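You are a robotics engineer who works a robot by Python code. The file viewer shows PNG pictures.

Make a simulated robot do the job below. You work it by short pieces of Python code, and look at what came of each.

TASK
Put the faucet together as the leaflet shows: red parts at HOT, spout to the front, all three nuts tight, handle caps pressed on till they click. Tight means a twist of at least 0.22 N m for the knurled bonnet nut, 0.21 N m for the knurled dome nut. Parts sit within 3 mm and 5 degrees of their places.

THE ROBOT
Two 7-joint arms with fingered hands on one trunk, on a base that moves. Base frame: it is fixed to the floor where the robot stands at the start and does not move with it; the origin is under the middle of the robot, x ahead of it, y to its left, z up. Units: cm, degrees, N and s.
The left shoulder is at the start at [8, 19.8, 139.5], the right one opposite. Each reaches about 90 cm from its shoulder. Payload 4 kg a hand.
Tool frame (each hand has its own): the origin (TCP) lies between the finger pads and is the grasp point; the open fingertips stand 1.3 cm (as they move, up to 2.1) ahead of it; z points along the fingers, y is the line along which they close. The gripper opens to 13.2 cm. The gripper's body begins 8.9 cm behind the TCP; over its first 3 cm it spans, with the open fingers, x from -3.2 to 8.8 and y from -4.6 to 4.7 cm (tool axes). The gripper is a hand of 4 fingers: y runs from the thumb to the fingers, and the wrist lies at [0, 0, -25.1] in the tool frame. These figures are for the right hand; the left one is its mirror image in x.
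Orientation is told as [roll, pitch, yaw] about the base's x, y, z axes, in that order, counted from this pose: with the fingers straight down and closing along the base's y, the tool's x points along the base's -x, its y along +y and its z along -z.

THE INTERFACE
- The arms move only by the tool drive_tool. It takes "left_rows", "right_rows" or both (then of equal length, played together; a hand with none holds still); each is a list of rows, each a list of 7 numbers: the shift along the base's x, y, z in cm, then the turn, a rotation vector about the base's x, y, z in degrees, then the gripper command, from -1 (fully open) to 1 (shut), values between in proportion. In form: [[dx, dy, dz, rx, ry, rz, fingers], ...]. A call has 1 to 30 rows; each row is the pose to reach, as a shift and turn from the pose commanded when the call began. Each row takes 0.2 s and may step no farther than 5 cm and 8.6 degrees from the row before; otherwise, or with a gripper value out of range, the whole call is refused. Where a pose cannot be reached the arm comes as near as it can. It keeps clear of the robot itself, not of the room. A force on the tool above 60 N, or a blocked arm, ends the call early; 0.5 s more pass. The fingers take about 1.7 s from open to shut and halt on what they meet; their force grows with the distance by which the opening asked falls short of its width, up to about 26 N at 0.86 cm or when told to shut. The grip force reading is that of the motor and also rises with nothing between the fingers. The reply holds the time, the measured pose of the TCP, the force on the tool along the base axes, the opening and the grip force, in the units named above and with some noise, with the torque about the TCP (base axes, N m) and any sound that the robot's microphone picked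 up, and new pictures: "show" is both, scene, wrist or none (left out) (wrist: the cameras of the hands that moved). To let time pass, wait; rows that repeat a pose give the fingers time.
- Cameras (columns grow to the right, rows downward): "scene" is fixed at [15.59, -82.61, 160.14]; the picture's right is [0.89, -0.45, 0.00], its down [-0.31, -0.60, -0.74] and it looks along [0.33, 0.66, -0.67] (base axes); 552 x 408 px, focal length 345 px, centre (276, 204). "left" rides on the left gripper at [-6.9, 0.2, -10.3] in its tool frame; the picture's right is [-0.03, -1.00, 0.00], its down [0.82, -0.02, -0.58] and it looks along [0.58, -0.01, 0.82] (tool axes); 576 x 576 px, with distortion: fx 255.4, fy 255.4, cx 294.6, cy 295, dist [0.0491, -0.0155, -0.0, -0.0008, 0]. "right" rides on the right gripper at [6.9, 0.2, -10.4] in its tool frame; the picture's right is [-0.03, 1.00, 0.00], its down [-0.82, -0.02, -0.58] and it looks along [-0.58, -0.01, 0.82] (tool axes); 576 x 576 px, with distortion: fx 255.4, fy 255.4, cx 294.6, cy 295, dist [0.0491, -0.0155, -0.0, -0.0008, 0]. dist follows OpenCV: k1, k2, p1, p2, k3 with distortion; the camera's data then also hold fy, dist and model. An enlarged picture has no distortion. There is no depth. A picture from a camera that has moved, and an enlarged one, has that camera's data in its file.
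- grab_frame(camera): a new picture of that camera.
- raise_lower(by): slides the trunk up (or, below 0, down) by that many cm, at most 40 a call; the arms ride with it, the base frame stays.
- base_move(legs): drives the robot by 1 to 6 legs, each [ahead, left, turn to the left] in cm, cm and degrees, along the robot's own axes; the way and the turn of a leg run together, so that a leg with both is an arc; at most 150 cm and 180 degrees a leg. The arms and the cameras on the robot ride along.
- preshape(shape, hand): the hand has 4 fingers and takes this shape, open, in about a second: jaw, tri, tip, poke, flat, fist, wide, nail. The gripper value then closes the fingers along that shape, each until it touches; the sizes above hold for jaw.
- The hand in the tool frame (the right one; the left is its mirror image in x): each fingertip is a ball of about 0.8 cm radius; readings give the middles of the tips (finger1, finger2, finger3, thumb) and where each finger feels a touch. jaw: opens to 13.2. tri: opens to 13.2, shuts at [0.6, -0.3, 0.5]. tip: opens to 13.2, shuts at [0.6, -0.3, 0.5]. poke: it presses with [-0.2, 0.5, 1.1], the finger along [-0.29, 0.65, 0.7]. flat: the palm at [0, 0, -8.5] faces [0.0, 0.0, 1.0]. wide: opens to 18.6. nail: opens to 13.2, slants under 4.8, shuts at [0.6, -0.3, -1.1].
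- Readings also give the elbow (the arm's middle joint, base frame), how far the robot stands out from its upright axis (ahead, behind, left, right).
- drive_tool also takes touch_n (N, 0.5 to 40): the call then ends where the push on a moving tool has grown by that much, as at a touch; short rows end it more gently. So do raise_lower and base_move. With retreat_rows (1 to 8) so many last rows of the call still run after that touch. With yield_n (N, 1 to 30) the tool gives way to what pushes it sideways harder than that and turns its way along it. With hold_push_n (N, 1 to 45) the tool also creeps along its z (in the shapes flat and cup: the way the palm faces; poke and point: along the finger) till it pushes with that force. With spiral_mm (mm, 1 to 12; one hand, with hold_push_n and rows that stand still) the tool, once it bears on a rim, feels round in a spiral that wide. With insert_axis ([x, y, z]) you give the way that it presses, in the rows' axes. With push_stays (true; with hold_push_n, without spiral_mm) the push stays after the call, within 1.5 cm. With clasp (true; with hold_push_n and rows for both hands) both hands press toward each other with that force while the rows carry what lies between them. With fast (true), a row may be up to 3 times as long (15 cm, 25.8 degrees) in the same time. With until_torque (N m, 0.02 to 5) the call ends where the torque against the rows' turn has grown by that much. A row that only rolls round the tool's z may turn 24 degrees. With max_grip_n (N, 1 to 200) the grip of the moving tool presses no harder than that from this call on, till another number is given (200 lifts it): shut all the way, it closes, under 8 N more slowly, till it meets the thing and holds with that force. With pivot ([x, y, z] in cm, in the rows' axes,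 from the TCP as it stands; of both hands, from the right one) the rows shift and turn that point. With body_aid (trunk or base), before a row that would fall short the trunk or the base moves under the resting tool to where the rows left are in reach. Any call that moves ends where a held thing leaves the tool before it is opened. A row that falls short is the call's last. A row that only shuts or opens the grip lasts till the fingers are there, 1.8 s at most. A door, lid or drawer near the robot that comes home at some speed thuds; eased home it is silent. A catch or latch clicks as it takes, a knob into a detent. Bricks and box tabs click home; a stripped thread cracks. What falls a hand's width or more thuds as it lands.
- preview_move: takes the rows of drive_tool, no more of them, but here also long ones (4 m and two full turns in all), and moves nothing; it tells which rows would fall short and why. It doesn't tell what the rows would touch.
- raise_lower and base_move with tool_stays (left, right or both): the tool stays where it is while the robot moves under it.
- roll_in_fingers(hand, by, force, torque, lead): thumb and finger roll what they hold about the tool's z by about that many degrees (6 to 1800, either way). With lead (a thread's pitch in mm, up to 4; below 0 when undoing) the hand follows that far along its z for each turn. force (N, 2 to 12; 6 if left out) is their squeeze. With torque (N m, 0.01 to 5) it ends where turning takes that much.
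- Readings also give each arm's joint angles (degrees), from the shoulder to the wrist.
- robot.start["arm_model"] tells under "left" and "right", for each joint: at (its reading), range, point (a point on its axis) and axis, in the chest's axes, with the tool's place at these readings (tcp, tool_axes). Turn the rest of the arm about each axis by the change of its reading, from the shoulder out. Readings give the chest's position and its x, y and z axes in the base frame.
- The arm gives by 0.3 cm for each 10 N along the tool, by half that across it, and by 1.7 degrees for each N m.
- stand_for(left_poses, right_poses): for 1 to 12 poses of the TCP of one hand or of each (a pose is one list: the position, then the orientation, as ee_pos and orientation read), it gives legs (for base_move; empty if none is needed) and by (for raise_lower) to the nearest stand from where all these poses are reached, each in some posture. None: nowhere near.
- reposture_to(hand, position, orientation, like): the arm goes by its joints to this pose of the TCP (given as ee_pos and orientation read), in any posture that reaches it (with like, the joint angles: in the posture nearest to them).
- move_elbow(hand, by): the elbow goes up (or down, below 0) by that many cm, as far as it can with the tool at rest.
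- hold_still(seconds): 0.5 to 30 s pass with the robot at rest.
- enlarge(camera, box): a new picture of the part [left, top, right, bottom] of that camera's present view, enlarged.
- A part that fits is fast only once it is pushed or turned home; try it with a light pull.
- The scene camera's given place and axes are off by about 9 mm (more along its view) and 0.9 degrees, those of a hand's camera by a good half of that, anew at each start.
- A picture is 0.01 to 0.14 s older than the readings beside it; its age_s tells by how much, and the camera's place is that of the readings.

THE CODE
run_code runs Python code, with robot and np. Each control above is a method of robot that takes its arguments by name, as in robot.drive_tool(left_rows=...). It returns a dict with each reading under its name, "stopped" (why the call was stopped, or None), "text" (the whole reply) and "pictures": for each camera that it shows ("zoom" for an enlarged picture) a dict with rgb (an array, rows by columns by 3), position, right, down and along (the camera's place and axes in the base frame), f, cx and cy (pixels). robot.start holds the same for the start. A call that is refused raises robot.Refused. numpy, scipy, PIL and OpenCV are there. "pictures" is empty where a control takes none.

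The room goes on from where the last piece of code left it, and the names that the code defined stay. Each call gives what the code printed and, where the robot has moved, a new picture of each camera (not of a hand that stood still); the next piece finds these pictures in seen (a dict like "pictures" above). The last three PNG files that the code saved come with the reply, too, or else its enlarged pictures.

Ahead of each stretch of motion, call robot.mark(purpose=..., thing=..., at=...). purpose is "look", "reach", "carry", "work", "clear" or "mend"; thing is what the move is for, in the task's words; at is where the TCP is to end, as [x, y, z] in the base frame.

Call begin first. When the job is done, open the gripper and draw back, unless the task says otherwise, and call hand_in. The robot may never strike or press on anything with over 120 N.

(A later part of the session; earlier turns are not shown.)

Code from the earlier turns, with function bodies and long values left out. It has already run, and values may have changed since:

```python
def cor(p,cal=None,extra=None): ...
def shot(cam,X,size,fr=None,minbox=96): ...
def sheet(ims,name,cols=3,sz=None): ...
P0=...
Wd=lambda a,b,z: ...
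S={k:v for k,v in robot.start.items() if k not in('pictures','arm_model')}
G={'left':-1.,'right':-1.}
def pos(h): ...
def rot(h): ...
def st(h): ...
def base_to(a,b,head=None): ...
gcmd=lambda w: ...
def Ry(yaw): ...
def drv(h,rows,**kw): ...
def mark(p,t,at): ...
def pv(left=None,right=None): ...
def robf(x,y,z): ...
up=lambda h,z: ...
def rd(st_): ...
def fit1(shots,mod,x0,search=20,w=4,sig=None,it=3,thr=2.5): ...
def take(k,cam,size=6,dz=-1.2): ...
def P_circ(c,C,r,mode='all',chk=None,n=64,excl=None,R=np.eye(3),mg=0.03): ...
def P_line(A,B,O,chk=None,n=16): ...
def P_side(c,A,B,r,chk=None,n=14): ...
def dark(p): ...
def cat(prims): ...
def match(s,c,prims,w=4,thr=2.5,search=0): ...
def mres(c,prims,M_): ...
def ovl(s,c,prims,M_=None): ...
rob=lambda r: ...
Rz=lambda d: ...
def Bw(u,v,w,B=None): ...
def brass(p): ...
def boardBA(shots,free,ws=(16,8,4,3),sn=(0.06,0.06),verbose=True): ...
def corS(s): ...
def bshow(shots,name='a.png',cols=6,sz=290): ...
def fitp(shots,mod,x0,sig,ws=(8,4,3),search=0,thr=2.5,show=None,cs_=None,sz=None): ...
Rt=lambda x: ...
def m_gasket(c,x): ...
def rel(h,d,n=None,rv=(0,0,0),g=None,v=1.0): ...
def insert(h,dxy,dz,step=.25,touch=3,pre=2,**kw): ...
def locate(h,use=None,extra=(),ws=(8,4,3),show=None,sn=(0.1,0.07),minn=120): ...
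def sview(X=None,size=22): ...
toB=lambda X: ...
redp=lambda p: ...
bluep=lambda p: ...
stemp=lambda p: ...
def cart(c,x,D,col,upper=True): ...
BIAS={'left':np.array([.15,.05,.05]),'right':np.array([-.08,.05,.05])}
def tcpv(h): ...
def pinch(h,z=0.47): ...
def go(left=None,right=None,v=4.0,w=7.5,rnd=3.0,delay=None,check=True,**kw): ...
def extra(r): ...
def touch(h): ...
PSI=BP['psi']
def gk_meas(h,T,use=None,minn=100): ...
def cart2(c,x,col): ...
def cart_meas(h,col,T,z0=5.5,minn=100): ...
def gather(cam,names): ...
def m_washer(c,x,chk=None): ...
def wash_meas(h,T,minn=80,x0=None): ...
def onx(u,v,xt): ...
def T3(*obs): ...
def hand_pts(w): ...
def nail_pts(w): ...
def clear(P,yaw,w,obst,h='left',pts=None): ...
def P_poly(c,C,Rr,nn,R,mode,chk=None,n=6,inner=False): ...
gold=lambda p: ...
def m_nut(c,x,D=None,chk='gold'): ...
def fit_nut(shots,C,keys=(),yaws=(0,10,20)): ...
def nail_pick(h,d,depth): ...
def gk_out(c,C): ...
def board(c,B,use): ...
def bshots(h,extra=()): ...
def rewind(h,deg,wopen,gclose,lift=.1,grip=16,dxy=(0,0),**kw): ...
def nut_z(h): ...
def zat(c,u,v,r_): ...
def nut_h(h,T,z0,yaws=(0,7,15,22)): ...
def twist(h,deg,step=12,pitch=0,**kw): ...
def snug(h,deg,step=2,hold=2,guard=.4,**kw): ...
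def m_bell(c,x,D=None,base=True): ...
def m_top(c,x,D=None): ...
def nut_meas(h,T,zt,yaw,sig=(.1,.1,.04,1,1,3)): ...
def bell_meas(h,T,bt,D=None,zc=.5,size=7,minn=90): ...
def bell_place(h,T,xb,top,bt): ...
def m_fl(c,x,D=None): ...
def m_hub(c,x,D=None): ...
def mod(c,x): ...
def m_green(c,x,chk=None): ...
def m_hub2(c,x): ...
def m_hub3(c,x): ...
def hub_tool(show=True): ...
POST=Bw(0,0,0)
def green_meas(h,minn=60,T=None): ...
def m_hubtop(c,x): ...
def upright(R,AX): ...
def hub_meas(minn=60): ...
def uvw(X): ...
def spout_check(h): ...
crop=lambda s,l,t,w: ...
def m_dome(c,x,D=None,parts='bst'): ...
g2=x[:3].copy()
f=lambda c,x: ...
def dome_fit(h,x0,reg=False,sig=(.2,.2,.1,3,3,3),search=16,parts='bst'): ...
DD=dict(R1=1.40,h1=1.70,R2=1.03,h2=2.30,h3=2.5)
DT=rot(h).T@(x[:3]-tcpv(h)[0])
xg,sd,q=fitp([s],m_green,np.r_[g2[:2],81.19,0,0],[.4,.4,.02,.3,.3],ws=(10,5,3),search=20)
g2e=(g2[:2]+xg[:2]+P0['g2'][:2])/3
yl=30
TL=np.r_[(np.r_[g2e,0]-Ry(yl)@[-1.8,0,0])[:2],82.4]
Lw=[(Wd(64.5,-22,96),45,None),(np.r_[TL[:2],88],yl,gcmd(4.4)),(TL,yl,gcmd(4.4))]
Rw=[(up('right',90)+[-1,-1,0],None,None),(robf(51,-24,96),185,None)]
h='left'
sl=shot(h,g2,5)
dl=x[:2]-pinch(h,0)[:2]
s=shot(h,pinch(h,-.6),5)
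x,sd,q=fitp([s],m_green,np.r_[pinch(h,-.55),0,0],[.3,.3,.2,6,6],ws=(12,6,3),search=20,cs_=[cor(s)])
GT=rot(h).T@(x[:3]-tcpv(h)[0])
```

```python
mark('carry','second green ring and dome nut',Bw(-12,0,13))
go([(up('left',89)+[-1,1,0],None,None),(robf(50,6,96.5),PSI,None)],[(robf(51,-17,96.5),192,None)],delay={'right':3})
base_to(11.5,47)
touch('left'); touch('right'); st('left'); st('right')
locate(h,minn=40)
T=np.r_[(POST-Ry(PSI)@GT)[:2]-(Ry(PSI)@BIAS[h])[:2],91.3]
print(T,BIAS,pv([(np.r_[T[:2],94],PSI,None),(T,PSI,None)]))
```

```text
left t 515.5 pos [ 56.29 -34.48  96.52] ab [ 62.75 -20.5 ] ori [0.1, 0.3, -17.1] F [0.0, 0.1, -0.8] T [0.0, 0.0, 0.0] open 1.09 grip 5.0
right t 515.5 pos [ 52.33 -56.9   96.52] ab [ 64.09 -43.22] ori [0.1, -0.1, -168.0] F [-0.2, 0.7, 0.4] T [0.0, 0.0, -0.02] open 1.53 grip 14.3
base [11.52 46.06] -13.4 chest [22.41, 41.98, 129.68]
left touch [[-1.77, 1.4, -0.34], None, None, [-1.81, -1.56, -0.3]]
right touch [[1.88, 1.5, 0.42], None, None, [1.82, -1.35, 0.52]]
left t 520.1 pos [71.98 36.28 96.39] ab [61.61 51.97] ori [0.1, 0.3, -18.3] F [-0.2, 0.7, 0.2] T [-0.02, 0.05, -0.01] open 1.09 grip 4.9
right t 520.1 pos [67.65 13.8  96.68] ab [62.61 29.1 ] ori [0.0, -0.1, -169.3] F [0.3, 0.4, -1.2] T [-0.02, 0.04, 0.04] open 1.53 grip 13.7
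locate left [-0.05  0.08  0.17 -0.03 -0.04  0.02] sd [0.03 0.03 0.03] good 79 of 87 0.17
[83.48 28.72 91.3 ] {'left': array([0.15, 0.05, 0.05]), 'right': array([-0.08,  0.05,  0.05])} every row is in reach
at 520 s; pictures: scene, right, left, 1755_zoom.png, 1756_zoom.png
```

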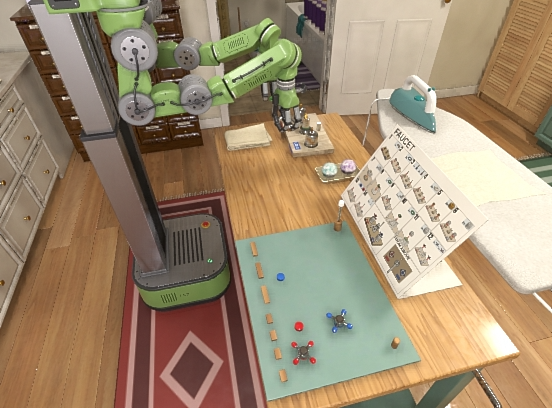

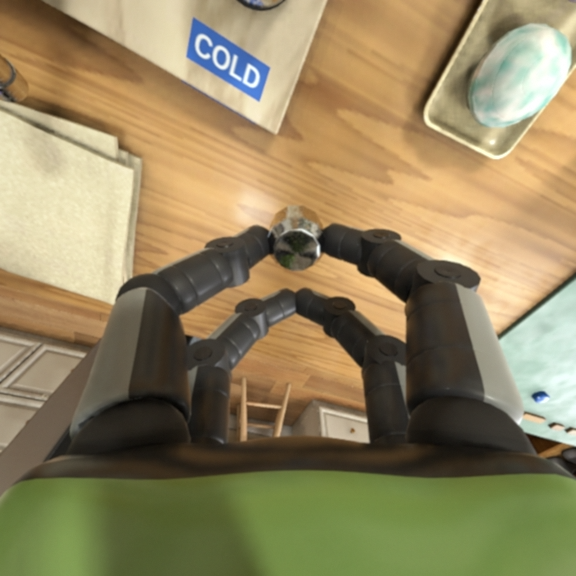

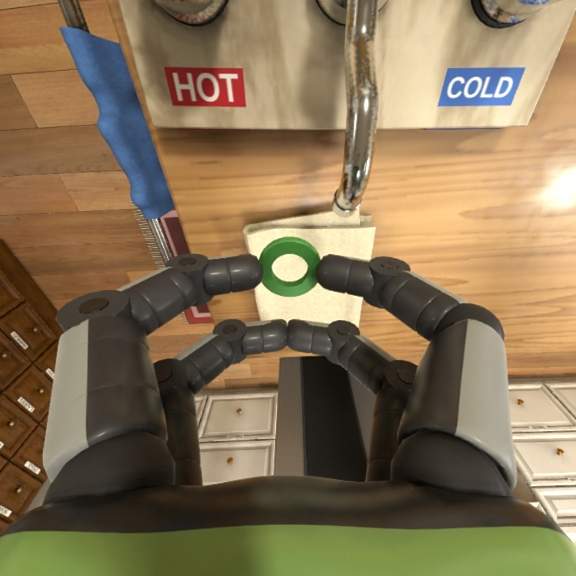

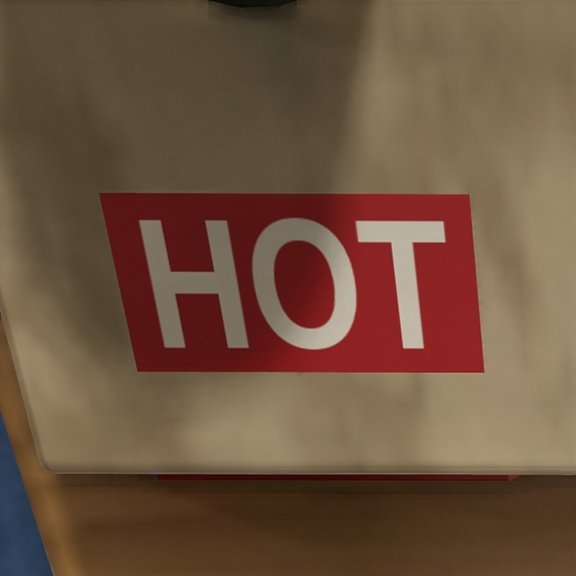

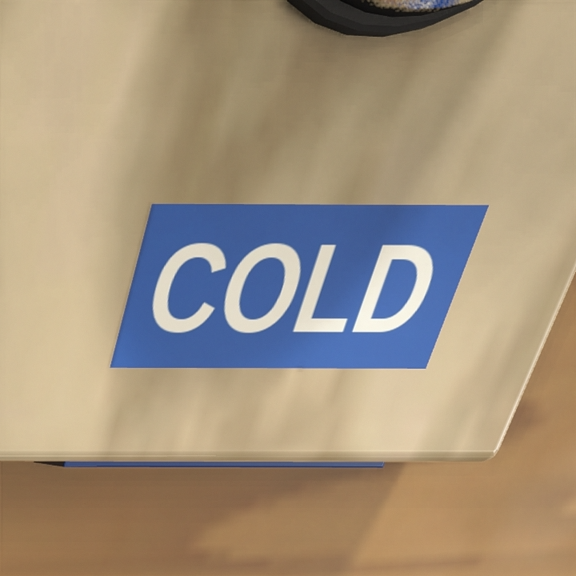

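```python
T=np.array([83.52,28.69,91.2])
mark('carry','second green ring',np.r_[T[:2],88.9])
go([(np.r_[T[:2],94],PSI,None),(T,PSI,None)])
def post_ovl(h):
    s=shot(h,Bw(0,0,7.8),4.5); c=corS(s)
    PR=[P_circ(c,Bw(0,0,8.16),.40,'all',None),P_circ(c,np.r_[POST[:2],88.88],1.52,'near',None)]
    return ovl(s,c,PR,match(s,c,PR,w=4))
x,b=green_meas(h); sheet([fitp.ims[0],post_ovl(h)],'a.png',2)
```

```text
left t 522.0 pos [83.46 28.74 91.27] ab [74.53 47.3 ] ori [0.3, 0.1, -17.2] F [-0.4, 0.2, 0.3] T [-0.02, 0.02, 0.02] open 1.08 grip 5.0
locate left [ 0.12  0.03  0.06 -0.   -0.02  0.  ] sd [0.01 0.02 0.01] good 88 of 124 0.3
[84.92 28.3  91.76  0.86  1.37] [0.01 0.01 0.03 0.71 0.52] (107, 0.56) need [ 0.08 -0.07] bottom z 91.32571036451193 in tool [-1.78 -0.06 -0.5 ]
at 522 s; pictures: scene, left, a.png
```

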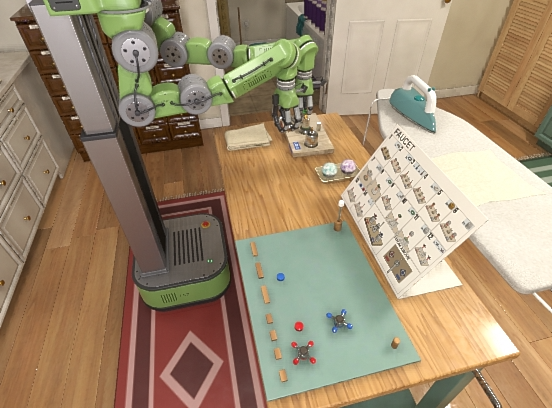

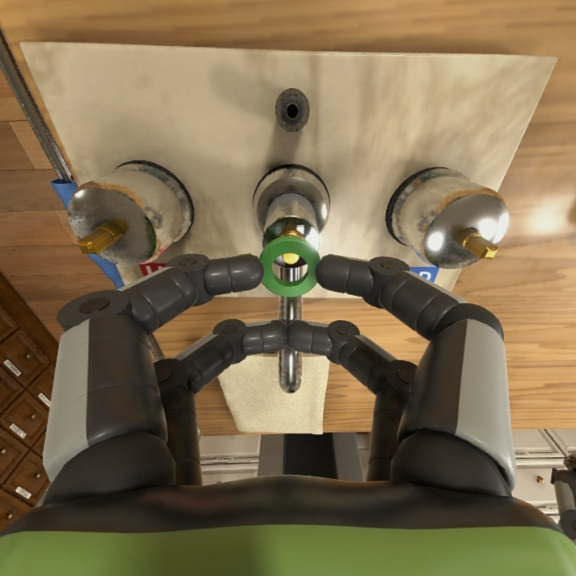

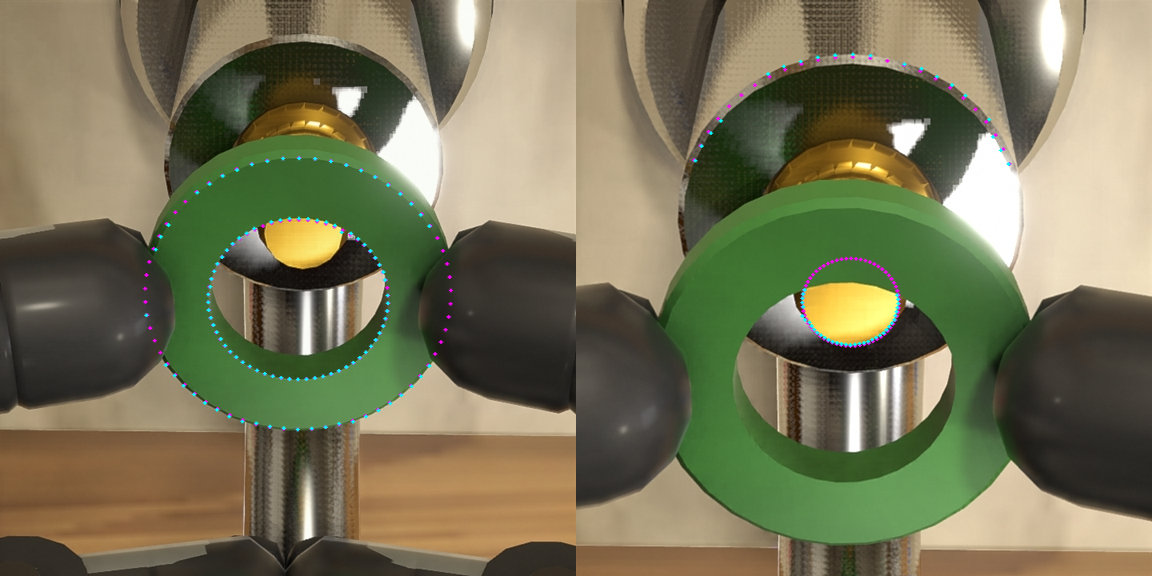

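```python
d=np.array([.11,-.06])
zs=[.05,.15,.5,.9,1.3,1.65,1.9,2.1,2.25,2.4,2.52,2.64,2.76]
r=drv(h,[[d[0],d[1],-z,0,0,0,1] for z in zs],touch_n=2.5); touch(h)
x,b=green_meas(h); sheet([fitp.ims[0],post_ovl(h),sview(Bw(0,0,5),14)],'a.png',3,576)
```

```text
STOPPED: stopped in row 10 (left hand): the force on the tool changed by as much as was asked; the commanded pose now lies on the row's line, as far along as the tool got
left t 524.5 pos [83.81 28.64 89.05] ab [74.89 47.28] ori [0.3, 0.1, -17.2] F [-0.3, 0.5, 0.0] T [-0.01, 0.0, 0.03] open 1.08 grip 4.8
left touch [[-1.77, 1.45, -0.27], None, None, [-1.82, -1.49, -0.33]]
locate left [ 0.02  0.06 -0.04  0.01  0.04  0.  ] sd [0.01 0.02 0.01] good 80 of 96 0.35
[85.24 28.24 89.55 -0.92  2.39] [0.01 0.01 0.03 0.66 0.56] (98, 0.69) need [-0.23  0.01] bottom z 89.11976673358207 in tool [-1.81 -0.02 -0.49]
at 525 s; pictures: scene, left, a.png
```

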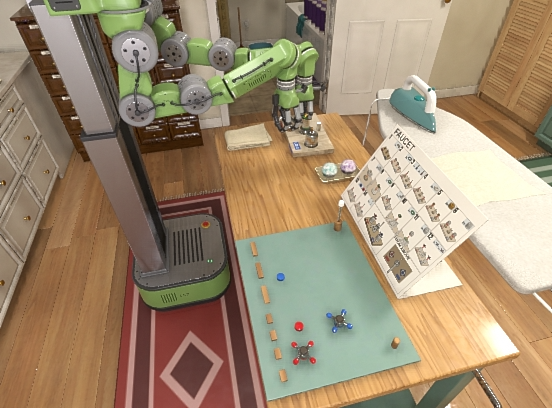

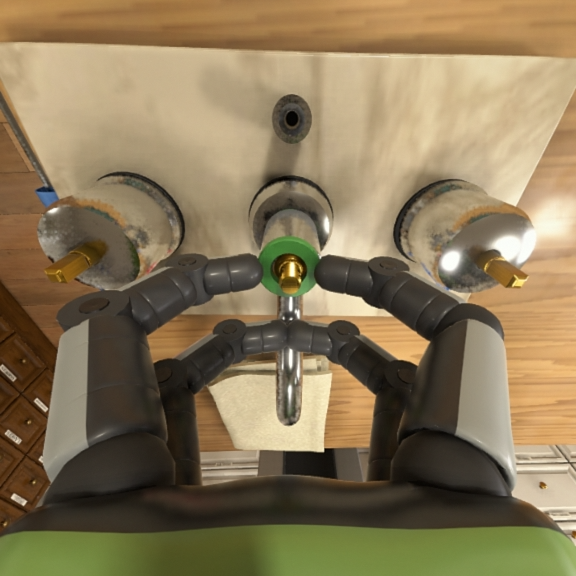

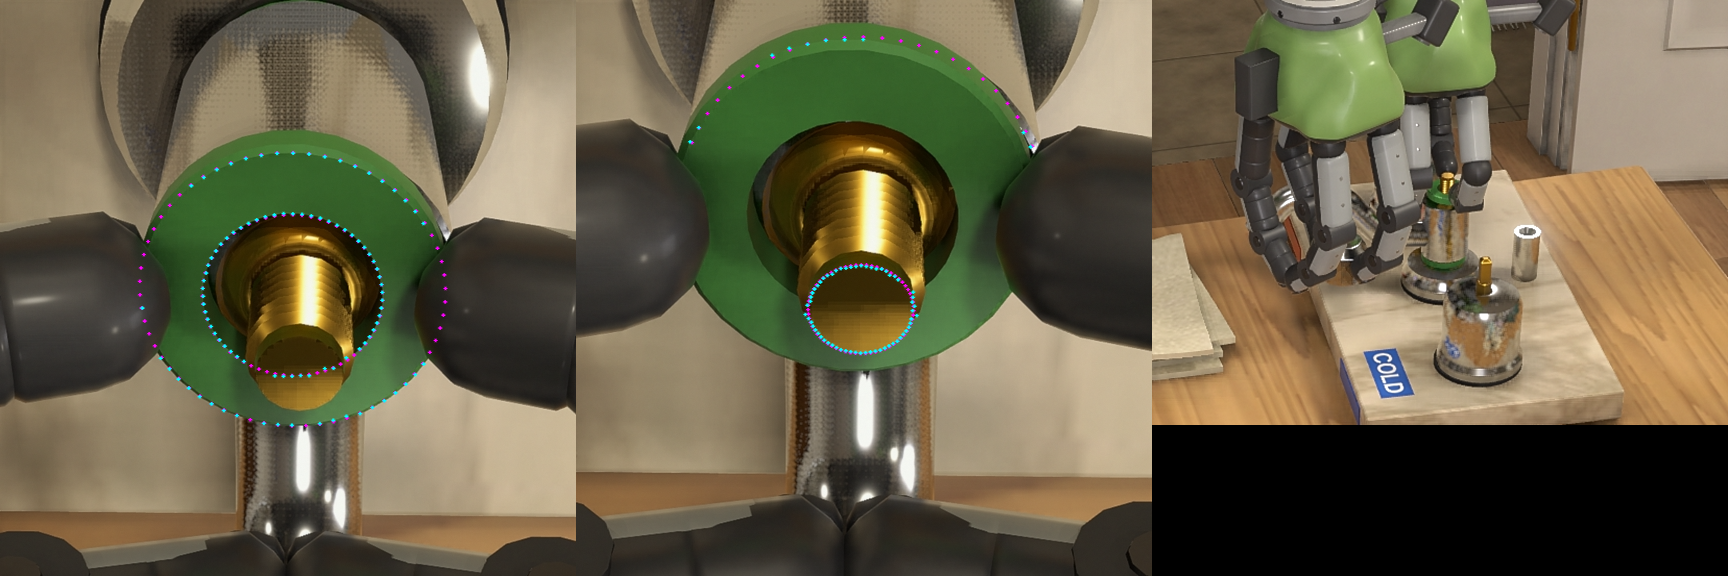

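```python
d=np.array([-.2,.0])
r=drv(h,[[d[0]*.6,0,.03,0,0,0,1],[d[0],0,.03,0,0,0,1]]+[[d[0],d[1],-z,0,0,0,1] for z in(.0,.1,.2,.3,.4,.5)],touch_n=2.5); touch(h)
x,b=green_meas(h); sheet([fitp.ims[0],post_ovl(h),sview(Bw(0,0,5),14)],'a.png',3,576)
```

```text
STOPPED: stopped in row 8 (left hand): the force on the tool changed by as much as was asked; the commanded pose now lies on the row's line, as far along as the tool got
left t 526.7 pos [83.48 28.59 89.07] ab [74.58 47.16] ori [0.3, 0.0, -17.2] F [0.7, -0.2, 0.0] T [0.02, -0.03, 0.01] open 1.08 grip 4.6
left touch [[-1.78, 1.43, -0.36], None, None, [-1.67, -1.49, -0.31]]
locate left [ 0.02 -0.03  0.06  0.03 -0.04  0.02] sd [0.01 0.02 0.01] good 93 of 109 0.32
[85.06 28.2  89.44 -1.6  -1.8 ] [0.01 0.01 0.03 0.55 0.44] (98, 0.59) need [-0.08  0.05] bottom z 89.00564872744404 in tool [-1.78 -0.03 -0.48]
at 527 s; pictures: scene, a.png
```

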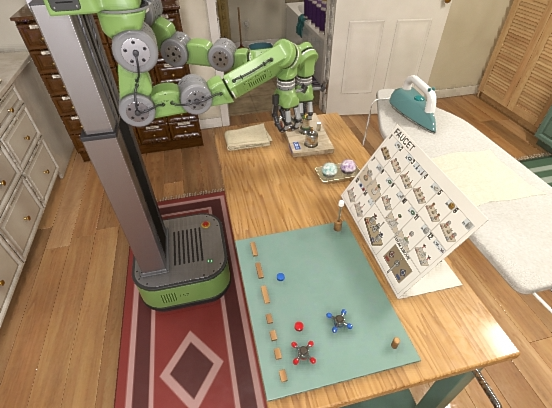

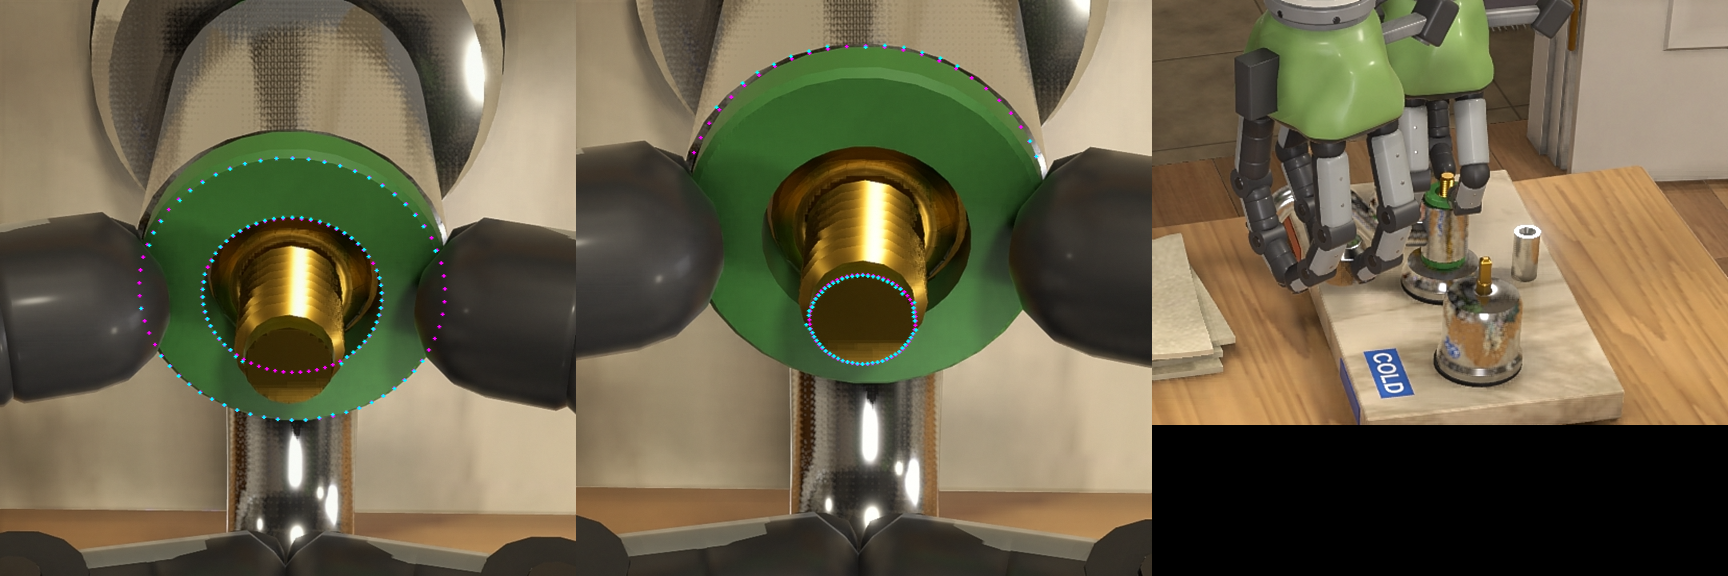

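```python
mark('clear','second green ring',robf(52,17,96.5))
g=gcmd(4.3)
r=drv(h,[[0,0,0,0,0,0,g],[0,0,.1,0,0,0,g],[0,0,.6,0,0,0,g],[0,0,1.6,0,0,0,g],[0,0,2.6,0,0,0,g],[0,0,3.3,0,0,0,g]],max_grip_n=5); touch(h)
locate(h,minn=50); s=shot(h,Bw(0,0,7),5)
x,sd,q=fitp([s],lambda c,x:m_green(c,x),np.r_[POST[:2],89.35,0,0],[.1,.1,.2,3,3],ws=(10,5,3),search=12); print(x,uvw(x[:3]),sd,q); im=fitp.ims[0]
sheet([im,s,sview(Bw(0,0,5),12)],'a.png',3,576)
xd,sd,q,_=dome_fit('right',np.r_[tcpv('right')[0]+rot('right')@DT,0,-1,19.3+S['right_orientation'][2]%360-184.1]); print(xd,q,rot('right').T@(xd[:3]-tcpv('right')[0]))
print(S["right joints allow a turn about the tool's z of"], S['right_joint angles'])
```

```text
left t 529.1 pos [83.46 28.62 92.22] ab [74.56 47.18] ori [0.2, 0.0, -17.2] F [0.3, 0.1, -0.3] T [0.01, -0.01, 0.01] open 4.27 grip 0.0
left touch None
locate left [-0.06  0.12  0.08 -0.01  0.03 -0.1 ] sd [0.02 0.02 0.01] good 85 of 108 0.32
[84.97 28.28 89.34 -0.7  -1.13] [-0.03  0.04  7.  ] [0.02 0.01 0.05 0.78 0.77] (102, 0.57)
[69.3  14.14 94.67 -0.67 -1.52 25.95] (93, 0.5) [1.79 0.06 1.79]
[350.0, 0.0] [-4.2, -13.6, 93.4, 32.6, 120.4, 147.1, -169.5]
at 529 s; pictures: scene, left, a.png
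```

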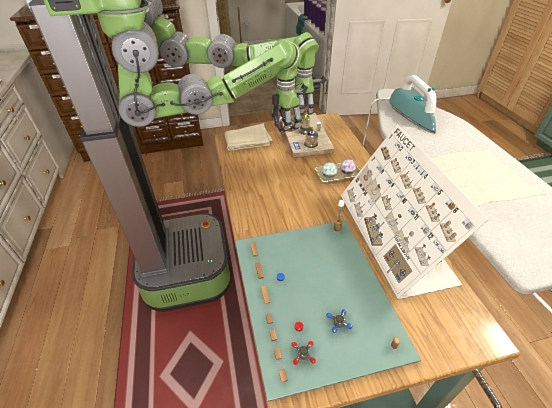

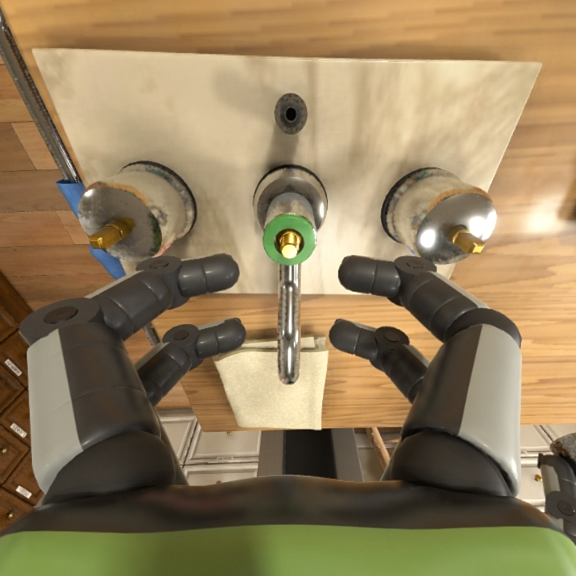

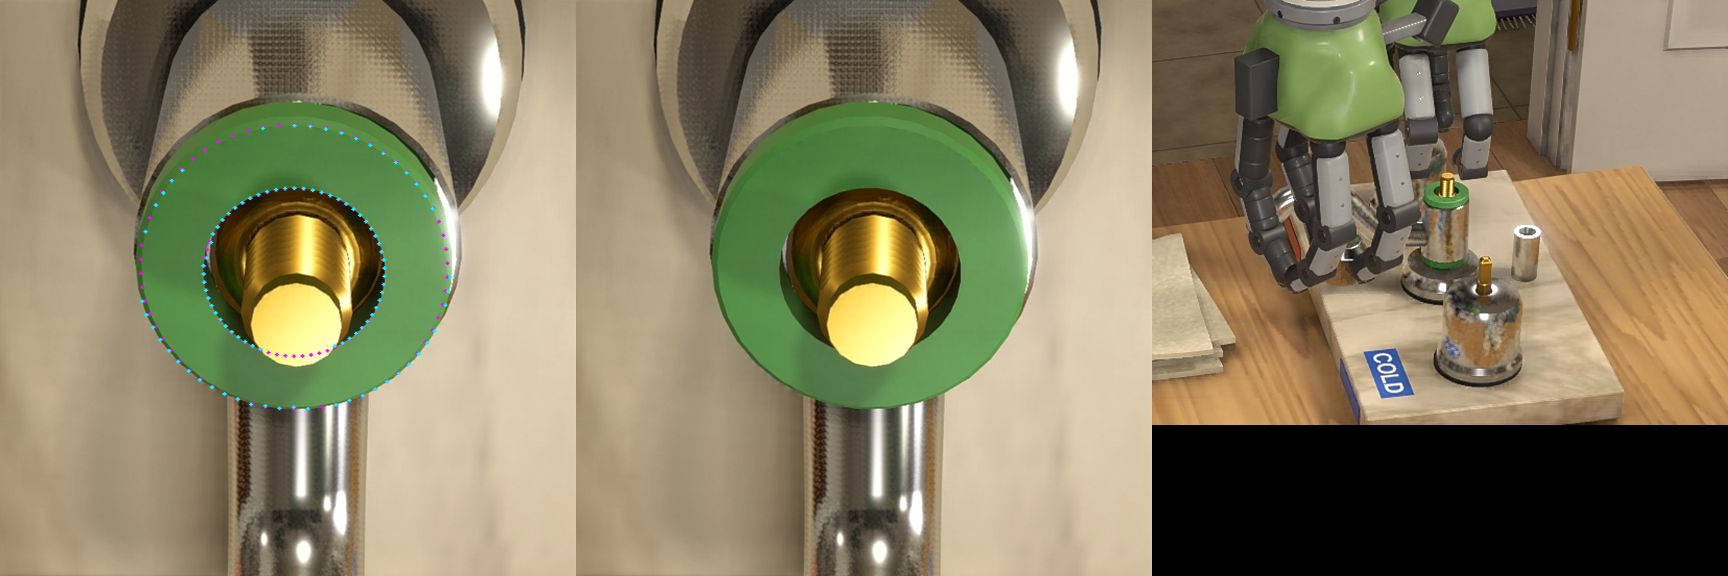

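```python
h='right'
DD0=DD.copy()
for D in (dict(R1=1.40,h1=1.60,R2=1.02,h2=2.23),dict(R1=1.40,h1=1.65,R2=1.025,h2=2.27),DD0):
    DD=D; x,sd,q,_=dome_fit(h,xd); print(x,q,rot(h).T@(x[:3]-tcpv(h)[0]))
# free fit of all heights and tilt
s=shot(h,xd[:3]+[0,0,1.3],4.2)
f=lambda c,x: m_dome(c,x[:6],dict(R1=1.40,h1=x[6],R2=x[7],h2=x[8]))
x,sd,q=fitp([s],f,np.r_[xd,1.65,1.025,2.27],[.2,.2,.2,3,3,3,.15,.04,.15],ws=(8,4,3,2),thr=1.0,cs_=[cor(s)]); print(x,sd,q,rot(h).T@(x[:3]-tcpv(h)[0]))
sheet([fitp.ims[0],s],'a.png',2)
Lw=[(up('left',94.5),None,None),(Bw(-2,19,13.5),73,gcmd(7))]
for yr in (195,192,188,184):
    TR=np.r_[POST[:2],91.2]-Ry(yr)@(DT+BIAS[h])
    print(yr,pv(Lw,[(np.r_[TR[:2],95.5],yr,None),(TR,yr,None)]))
```

```text
[69.34 14.14 94.81 -0.72 -1.6  25.76] (90, 0.63) [1.83 0.06 1.65]
[69.32 14.14 94.74 -0.66 -1.51 25.67] (98, 0.48) [1.81 0.06 1.72]
[69.31 14.14 94.67 -0.6  -1.54 26.05] (93, 0.43) [1.79 0.06 1.79]
[69.3  14.14 94.66 -0.66 -1.71 25.75  1.73  1.03  2.29] [0.02 0.01 0.09 0.21 0.66 0.61 0.06 0.01 0.05] (94, 0.46) [1.79 0.06 1.8 ]
195 every row is in reach
192 every row is in reach
188 every row is in reach
184 every row is in reach
at 529 s; pictures: scene, a.png
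```

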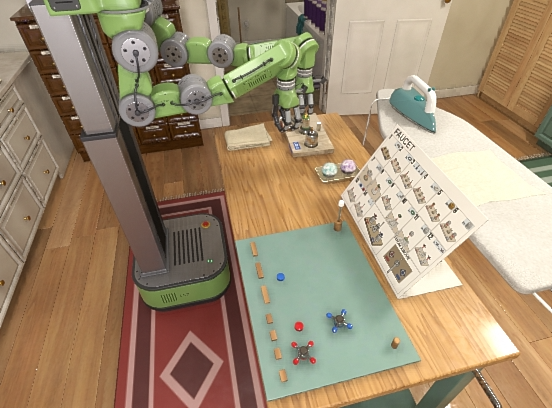

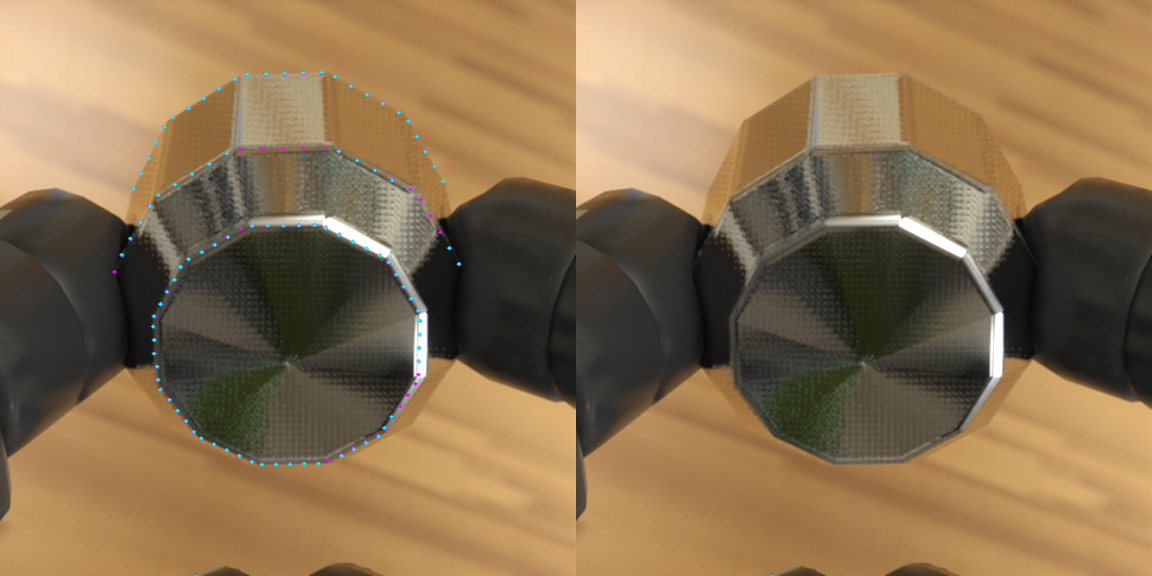

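```python
DD=dict(R1=1.40,h1=1.72,R2=1.03,h2=2.29,h3=2.5)
DT=np.array([1.79,.06,1.79]); AXD=rot(h).T@Rt(np.array([-.65,-1.55]))[:,2]
yr=190; RD=upright(Ry(yr),AXD)
TR=np.r_[POST[:2],91.1]-RD@(DT+BIAS[h])
mark('carry','dome nut',TR-[0,0,1])
go(Lw,[(np.r_[TR[:2],95.5],RD,None),(TR,RD,None)],delay={'right':3})
def dome_meas(phi=None,minn=60,parts='bst'):
    h='right'; locate(h,minn=minn); a=rot(h)@AXD
    s=shot(h,pinch(h,.5),5); sh=corS(s)['position']-cor(s)['position']
    yaw=np.degrees(np.arctan2(-rot(h)[1,0],-rot(h)[0,0]))
    x,sd,q,sh=dome_fit(h,np.r_[tcpv(h)[0]+sh+rot(h)@DT,-np.degrees(a[1]),np.degrees(a[0]),(yaw+15.2)%30 if phi is None else phi],reg=True,sig=(.2,.2,.06,2,2,3),parts=parts)
    print('dome',x,q,'need',POST[:2]-x[:2],'in tool',rot(h).T@(x[:3]-sh-tcpv(h)[0])); return x
x=dome_meas(); im=fitp.ims[0]
sl=shot('left',Bw(0,0,8.5),8)
sheet([im,post_ovl(h),sl],'a.png',3); print(S["right joints allow a turn about the tool's z of"])
```

```text
left t 533.0 pos [88.62 46.88 95.68] ab [75.34 66.14] ori [-0.2, 0.2, 72.8] F [0.3, 1.0, -0.2] T [0.03, 0.02, 0.01] open 7.04 grip 0.0
right t 533.0 pos [83.24 27.79 92.93] ab [74.53 46.32] ori [-0.9, -1.6, -170.0] F [-0.1, 0.1, -1.1] T [0.04, 0.0, 0.02] open 1.51 grip 14.3
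locate right [-0.14 -0.18 -0.06 -0.02 -0.03  0.09] sd [0.02 0.02 0.01] good 199 of 211 0.16
dome [84.98 28.37 91.06  0.1  -0.06 25.04] (90, 0.28) need [ 0.   -0.13] in tool [1.82 0.06 1.76]
[320.0, -40.0]
at 533 s; pictures: scene, right, left, a.png
```

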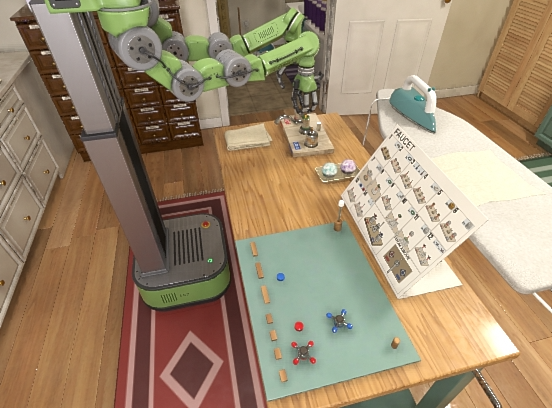

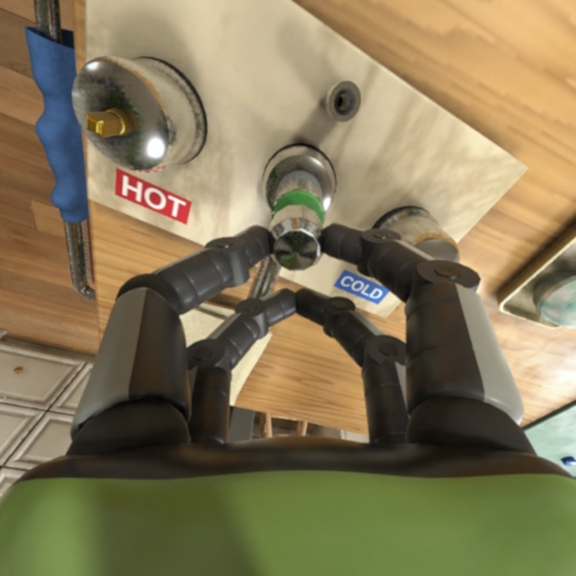

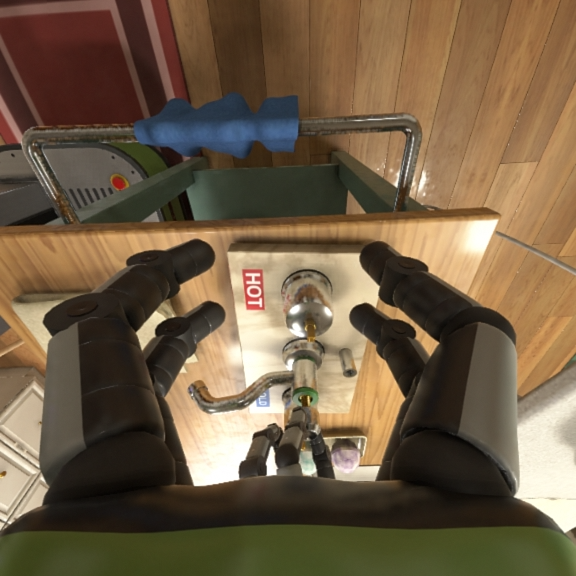

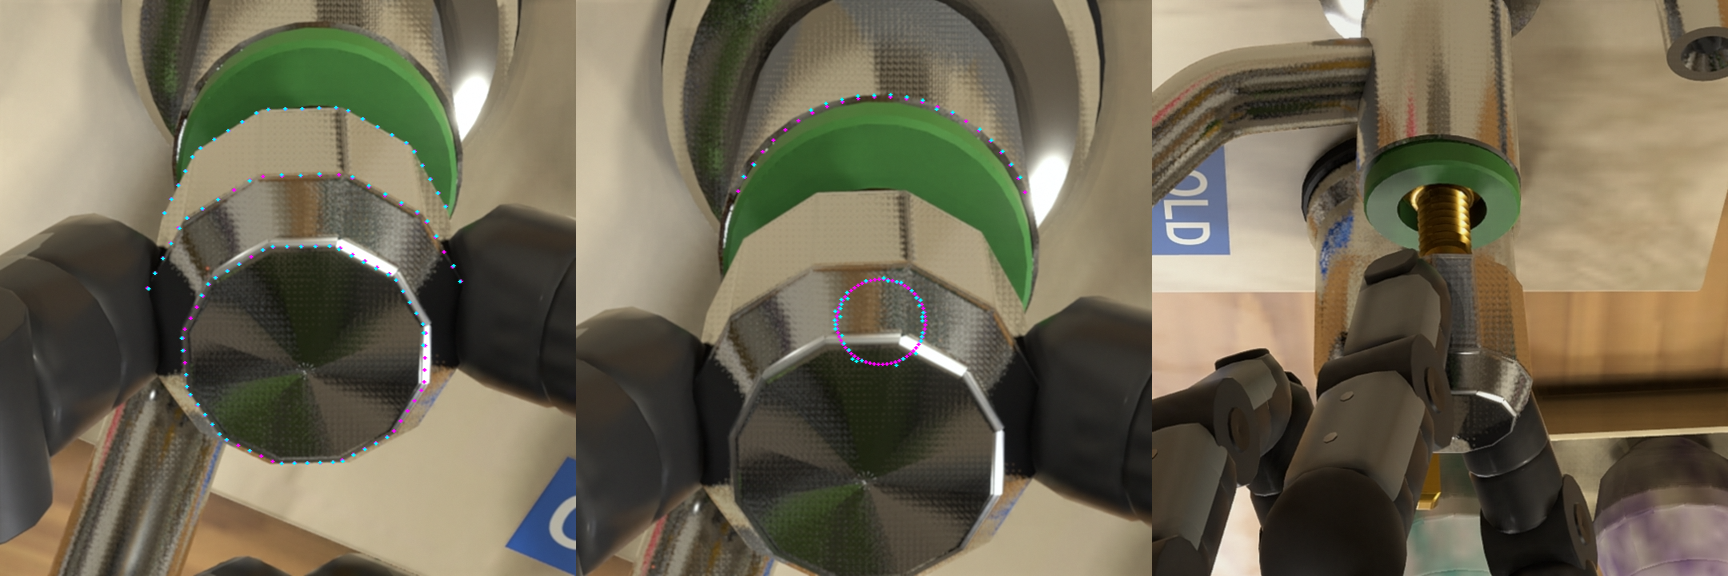

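```python
r=insert(h,POST[:2]-x[:2],1.7,step=.14,touch=2.5,pre=2); touch(h)
x=dome_meas(); im=fitp.ims[0]
sl=shot('left',Bw(0,0,8.),7)
sheet([im,post_ovl(h),sl],'a.png',3)
```

```text
STOPPED: stopped in row 15 (right hand): the force on the tool changed by as much as was asked; the commanded pose now lies on the row's line, as far along as the tool got
right t 536.5 pos [83.28 27.81 91.78] ab [74.57 46.35] ori [-0.7, -1.6, -170.1] F [-0.2, -0.5, 0.8] T [-0.03, 0.01, 0.0] open 1.51 grip 14.2
right touch [[1.8, 1.4, 0.33], None, None, [1.74, -1.38, 0.47]]
locate right [-0.11 -0.   -0.11  0.05 -0.14  0.03] sd [0.01 0.02 0.01] good 207 of 218 0.19
dome [84.99 28.23 89.82 -0.29 -0.66 24.93] (88, 0.29) need [-0.01  0.  ] in tool [1.8  0.04 1.75]
at 536 s; pictures: scene, right, a.png
```

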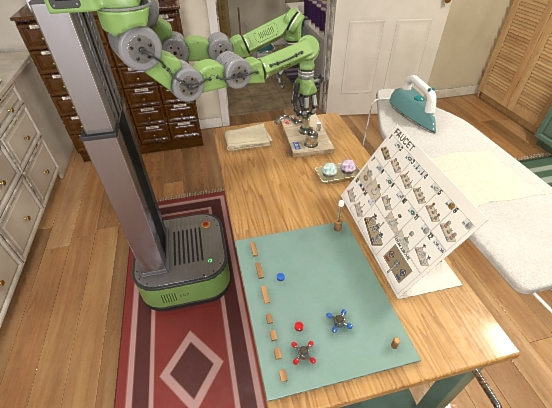

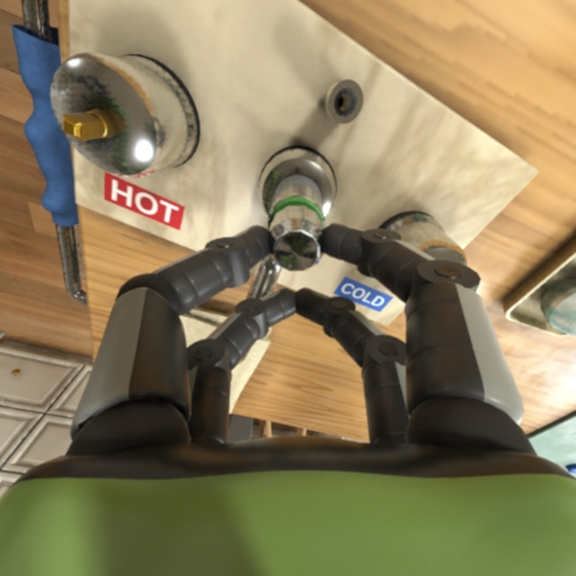

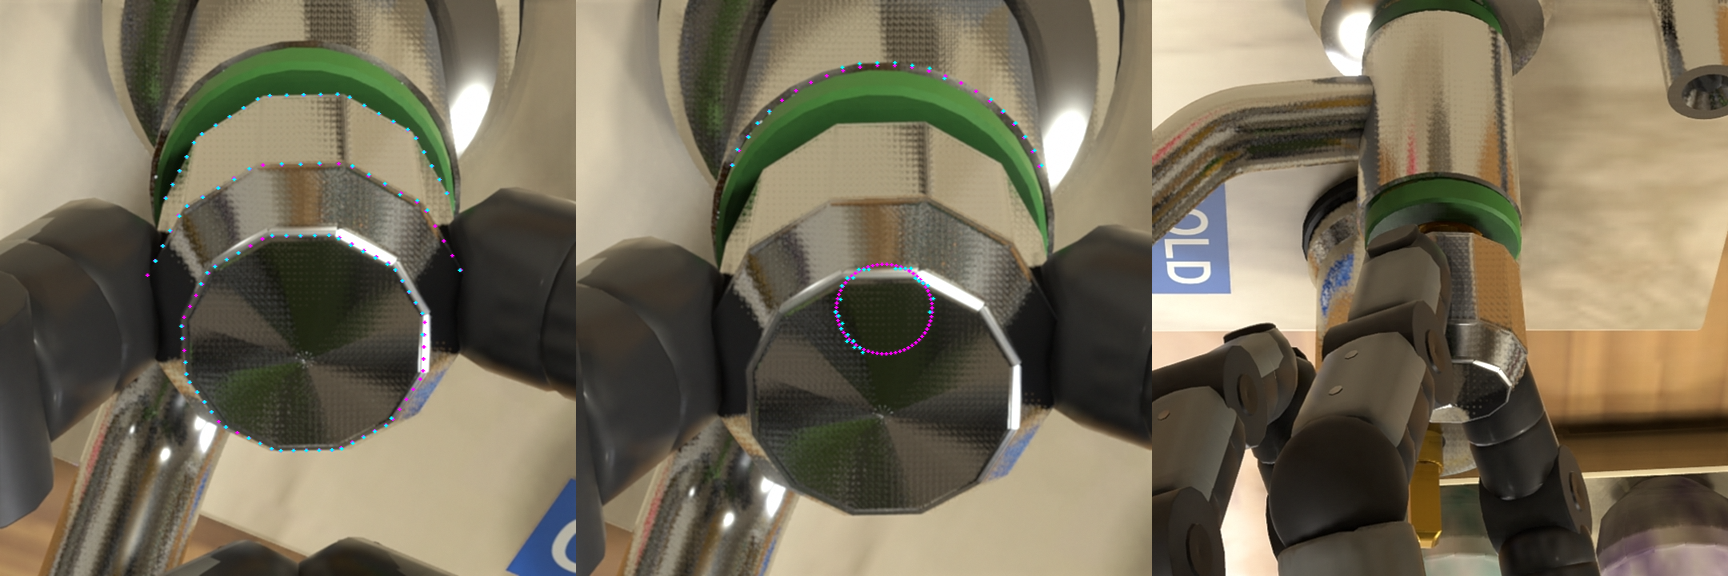

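```python
PVT=np.array([1.81,.04,1.0])
def pivv(h): return (rot(h)@PVT).tolist()
def tq(h):
    F=np.array(S[h+'_wrist_force']); T=np.array(S[h+'_torque']); r=np.array(pivv(h))/100
    t=T-np.cross(r,F); print('   torque about nut axis %.3f  (TCP %.2f) F in tool'%(t[2],T[2]),rot(h).T@F); return t[2]
def twistp(h,deg,step=8.4,pitch=0,**kw):
    n=int(np.ceil(abs(deg)/step)); a=[deg*(i+1)/n for i in range(n)]
    r=drv(h,[[0,0,pitch*x/360,0,0,x,G[h]] for x in a],pivot=pivv(h),**kw); tq(h); return r
t=robot.preview_move(right_rows=[[0,0,0,0,0,-10*(i+1),1] for i in range(30)])['text']; print(t[:300])
mark('work','dome nut',pos(h))
r=twistp(h,-150,hold_push_n=3.5,until_torque=.16); touch(h)
print(pinch(h,1.0))
sl=shot('left',Bw(0,0,8.),7); sr=shot(h,pinch(h,.5),6)
sheet([sr,sl],'a.png',2)
```

```text
every row is in reach
right fingertips at the last pose, as now bent (base frame): [[85.8, 28.9, 91.2], [83.1, 26.0, 91.3], [82.2, 26.3, 91.4], [82.3, 30.1, 91.2]]
right t 540.5 pos [86.46 29.12 91.62] ab [77.36 48.36] ori [-0.5, -1.5, 39.8] F [0.7, 0.4, 0.1] T [-0.03, 0.05, 0.0] open 1.5 grip 14.1
   torque about nut axis -0.002  (TCP 0.00) F in tool [-0.8  -0.14 -0.08]
right touch [[1.84, 1.41, 0.4], None, None, [1.76, -1.3, 0.49]]
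[85.15 28.23 90.44]
at 540 s; pictures: scene, right, a.png
```

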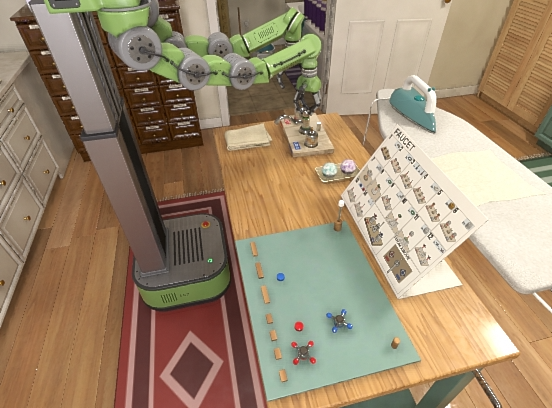

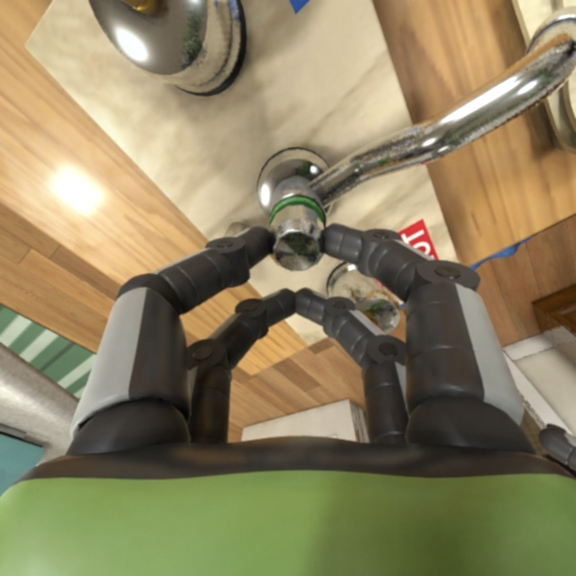

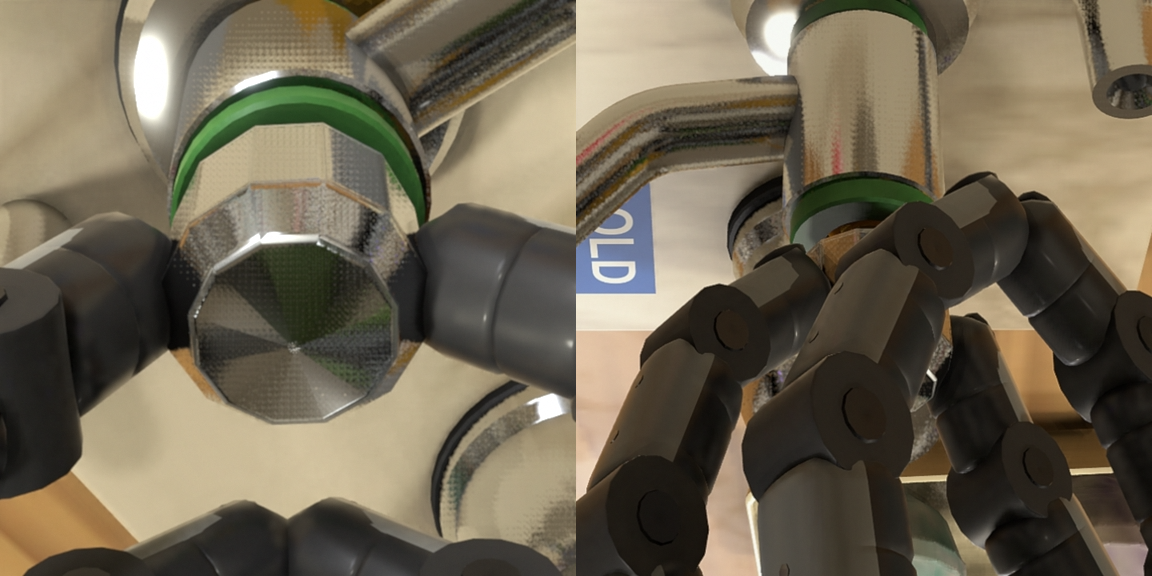

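```python
r=twistp(h,-150,hold_push_n=3.5,until_torque=.16); touch(h)
x=dome_meas(); im=fitp.ims[0]
sl=shot('left',Bw(0,0,8.),7)
sheet([im,sl],'a.png',2); print(S["right joints allow a turn about the tool's z of"])
```

```text
right t 544.5 pos [84.44 26.39 91.44] ab [76.03 45.24] ori [-0.7, -1.3, -110.1] F [0.0, -0.8, 2.6] T [0.06, -0.05, 0.04] open 1.48 grip 14.1
   torque about nut axis 0.045  (TCP 0.04) F in tool [-0.81  0.24 -2.59]
right touch [[1.77, 1.34, 0.48], None, None, [1.72, -1.3, 0.46]]
locate right [ 0.04 -0.19 -0.08  0.02  0.01 -0.03] sd [0.03 0.02 0.02] good 61 of 68 0.15
dome [84.98 28.23 89.65 -0.15 -0.34 26.49] (82, 0.38) need [0.01 0.01] in tool [1.79 0.04 1.77]
[10.0, -340.0]
at 545 s; pictures: scene, right, a.png
```

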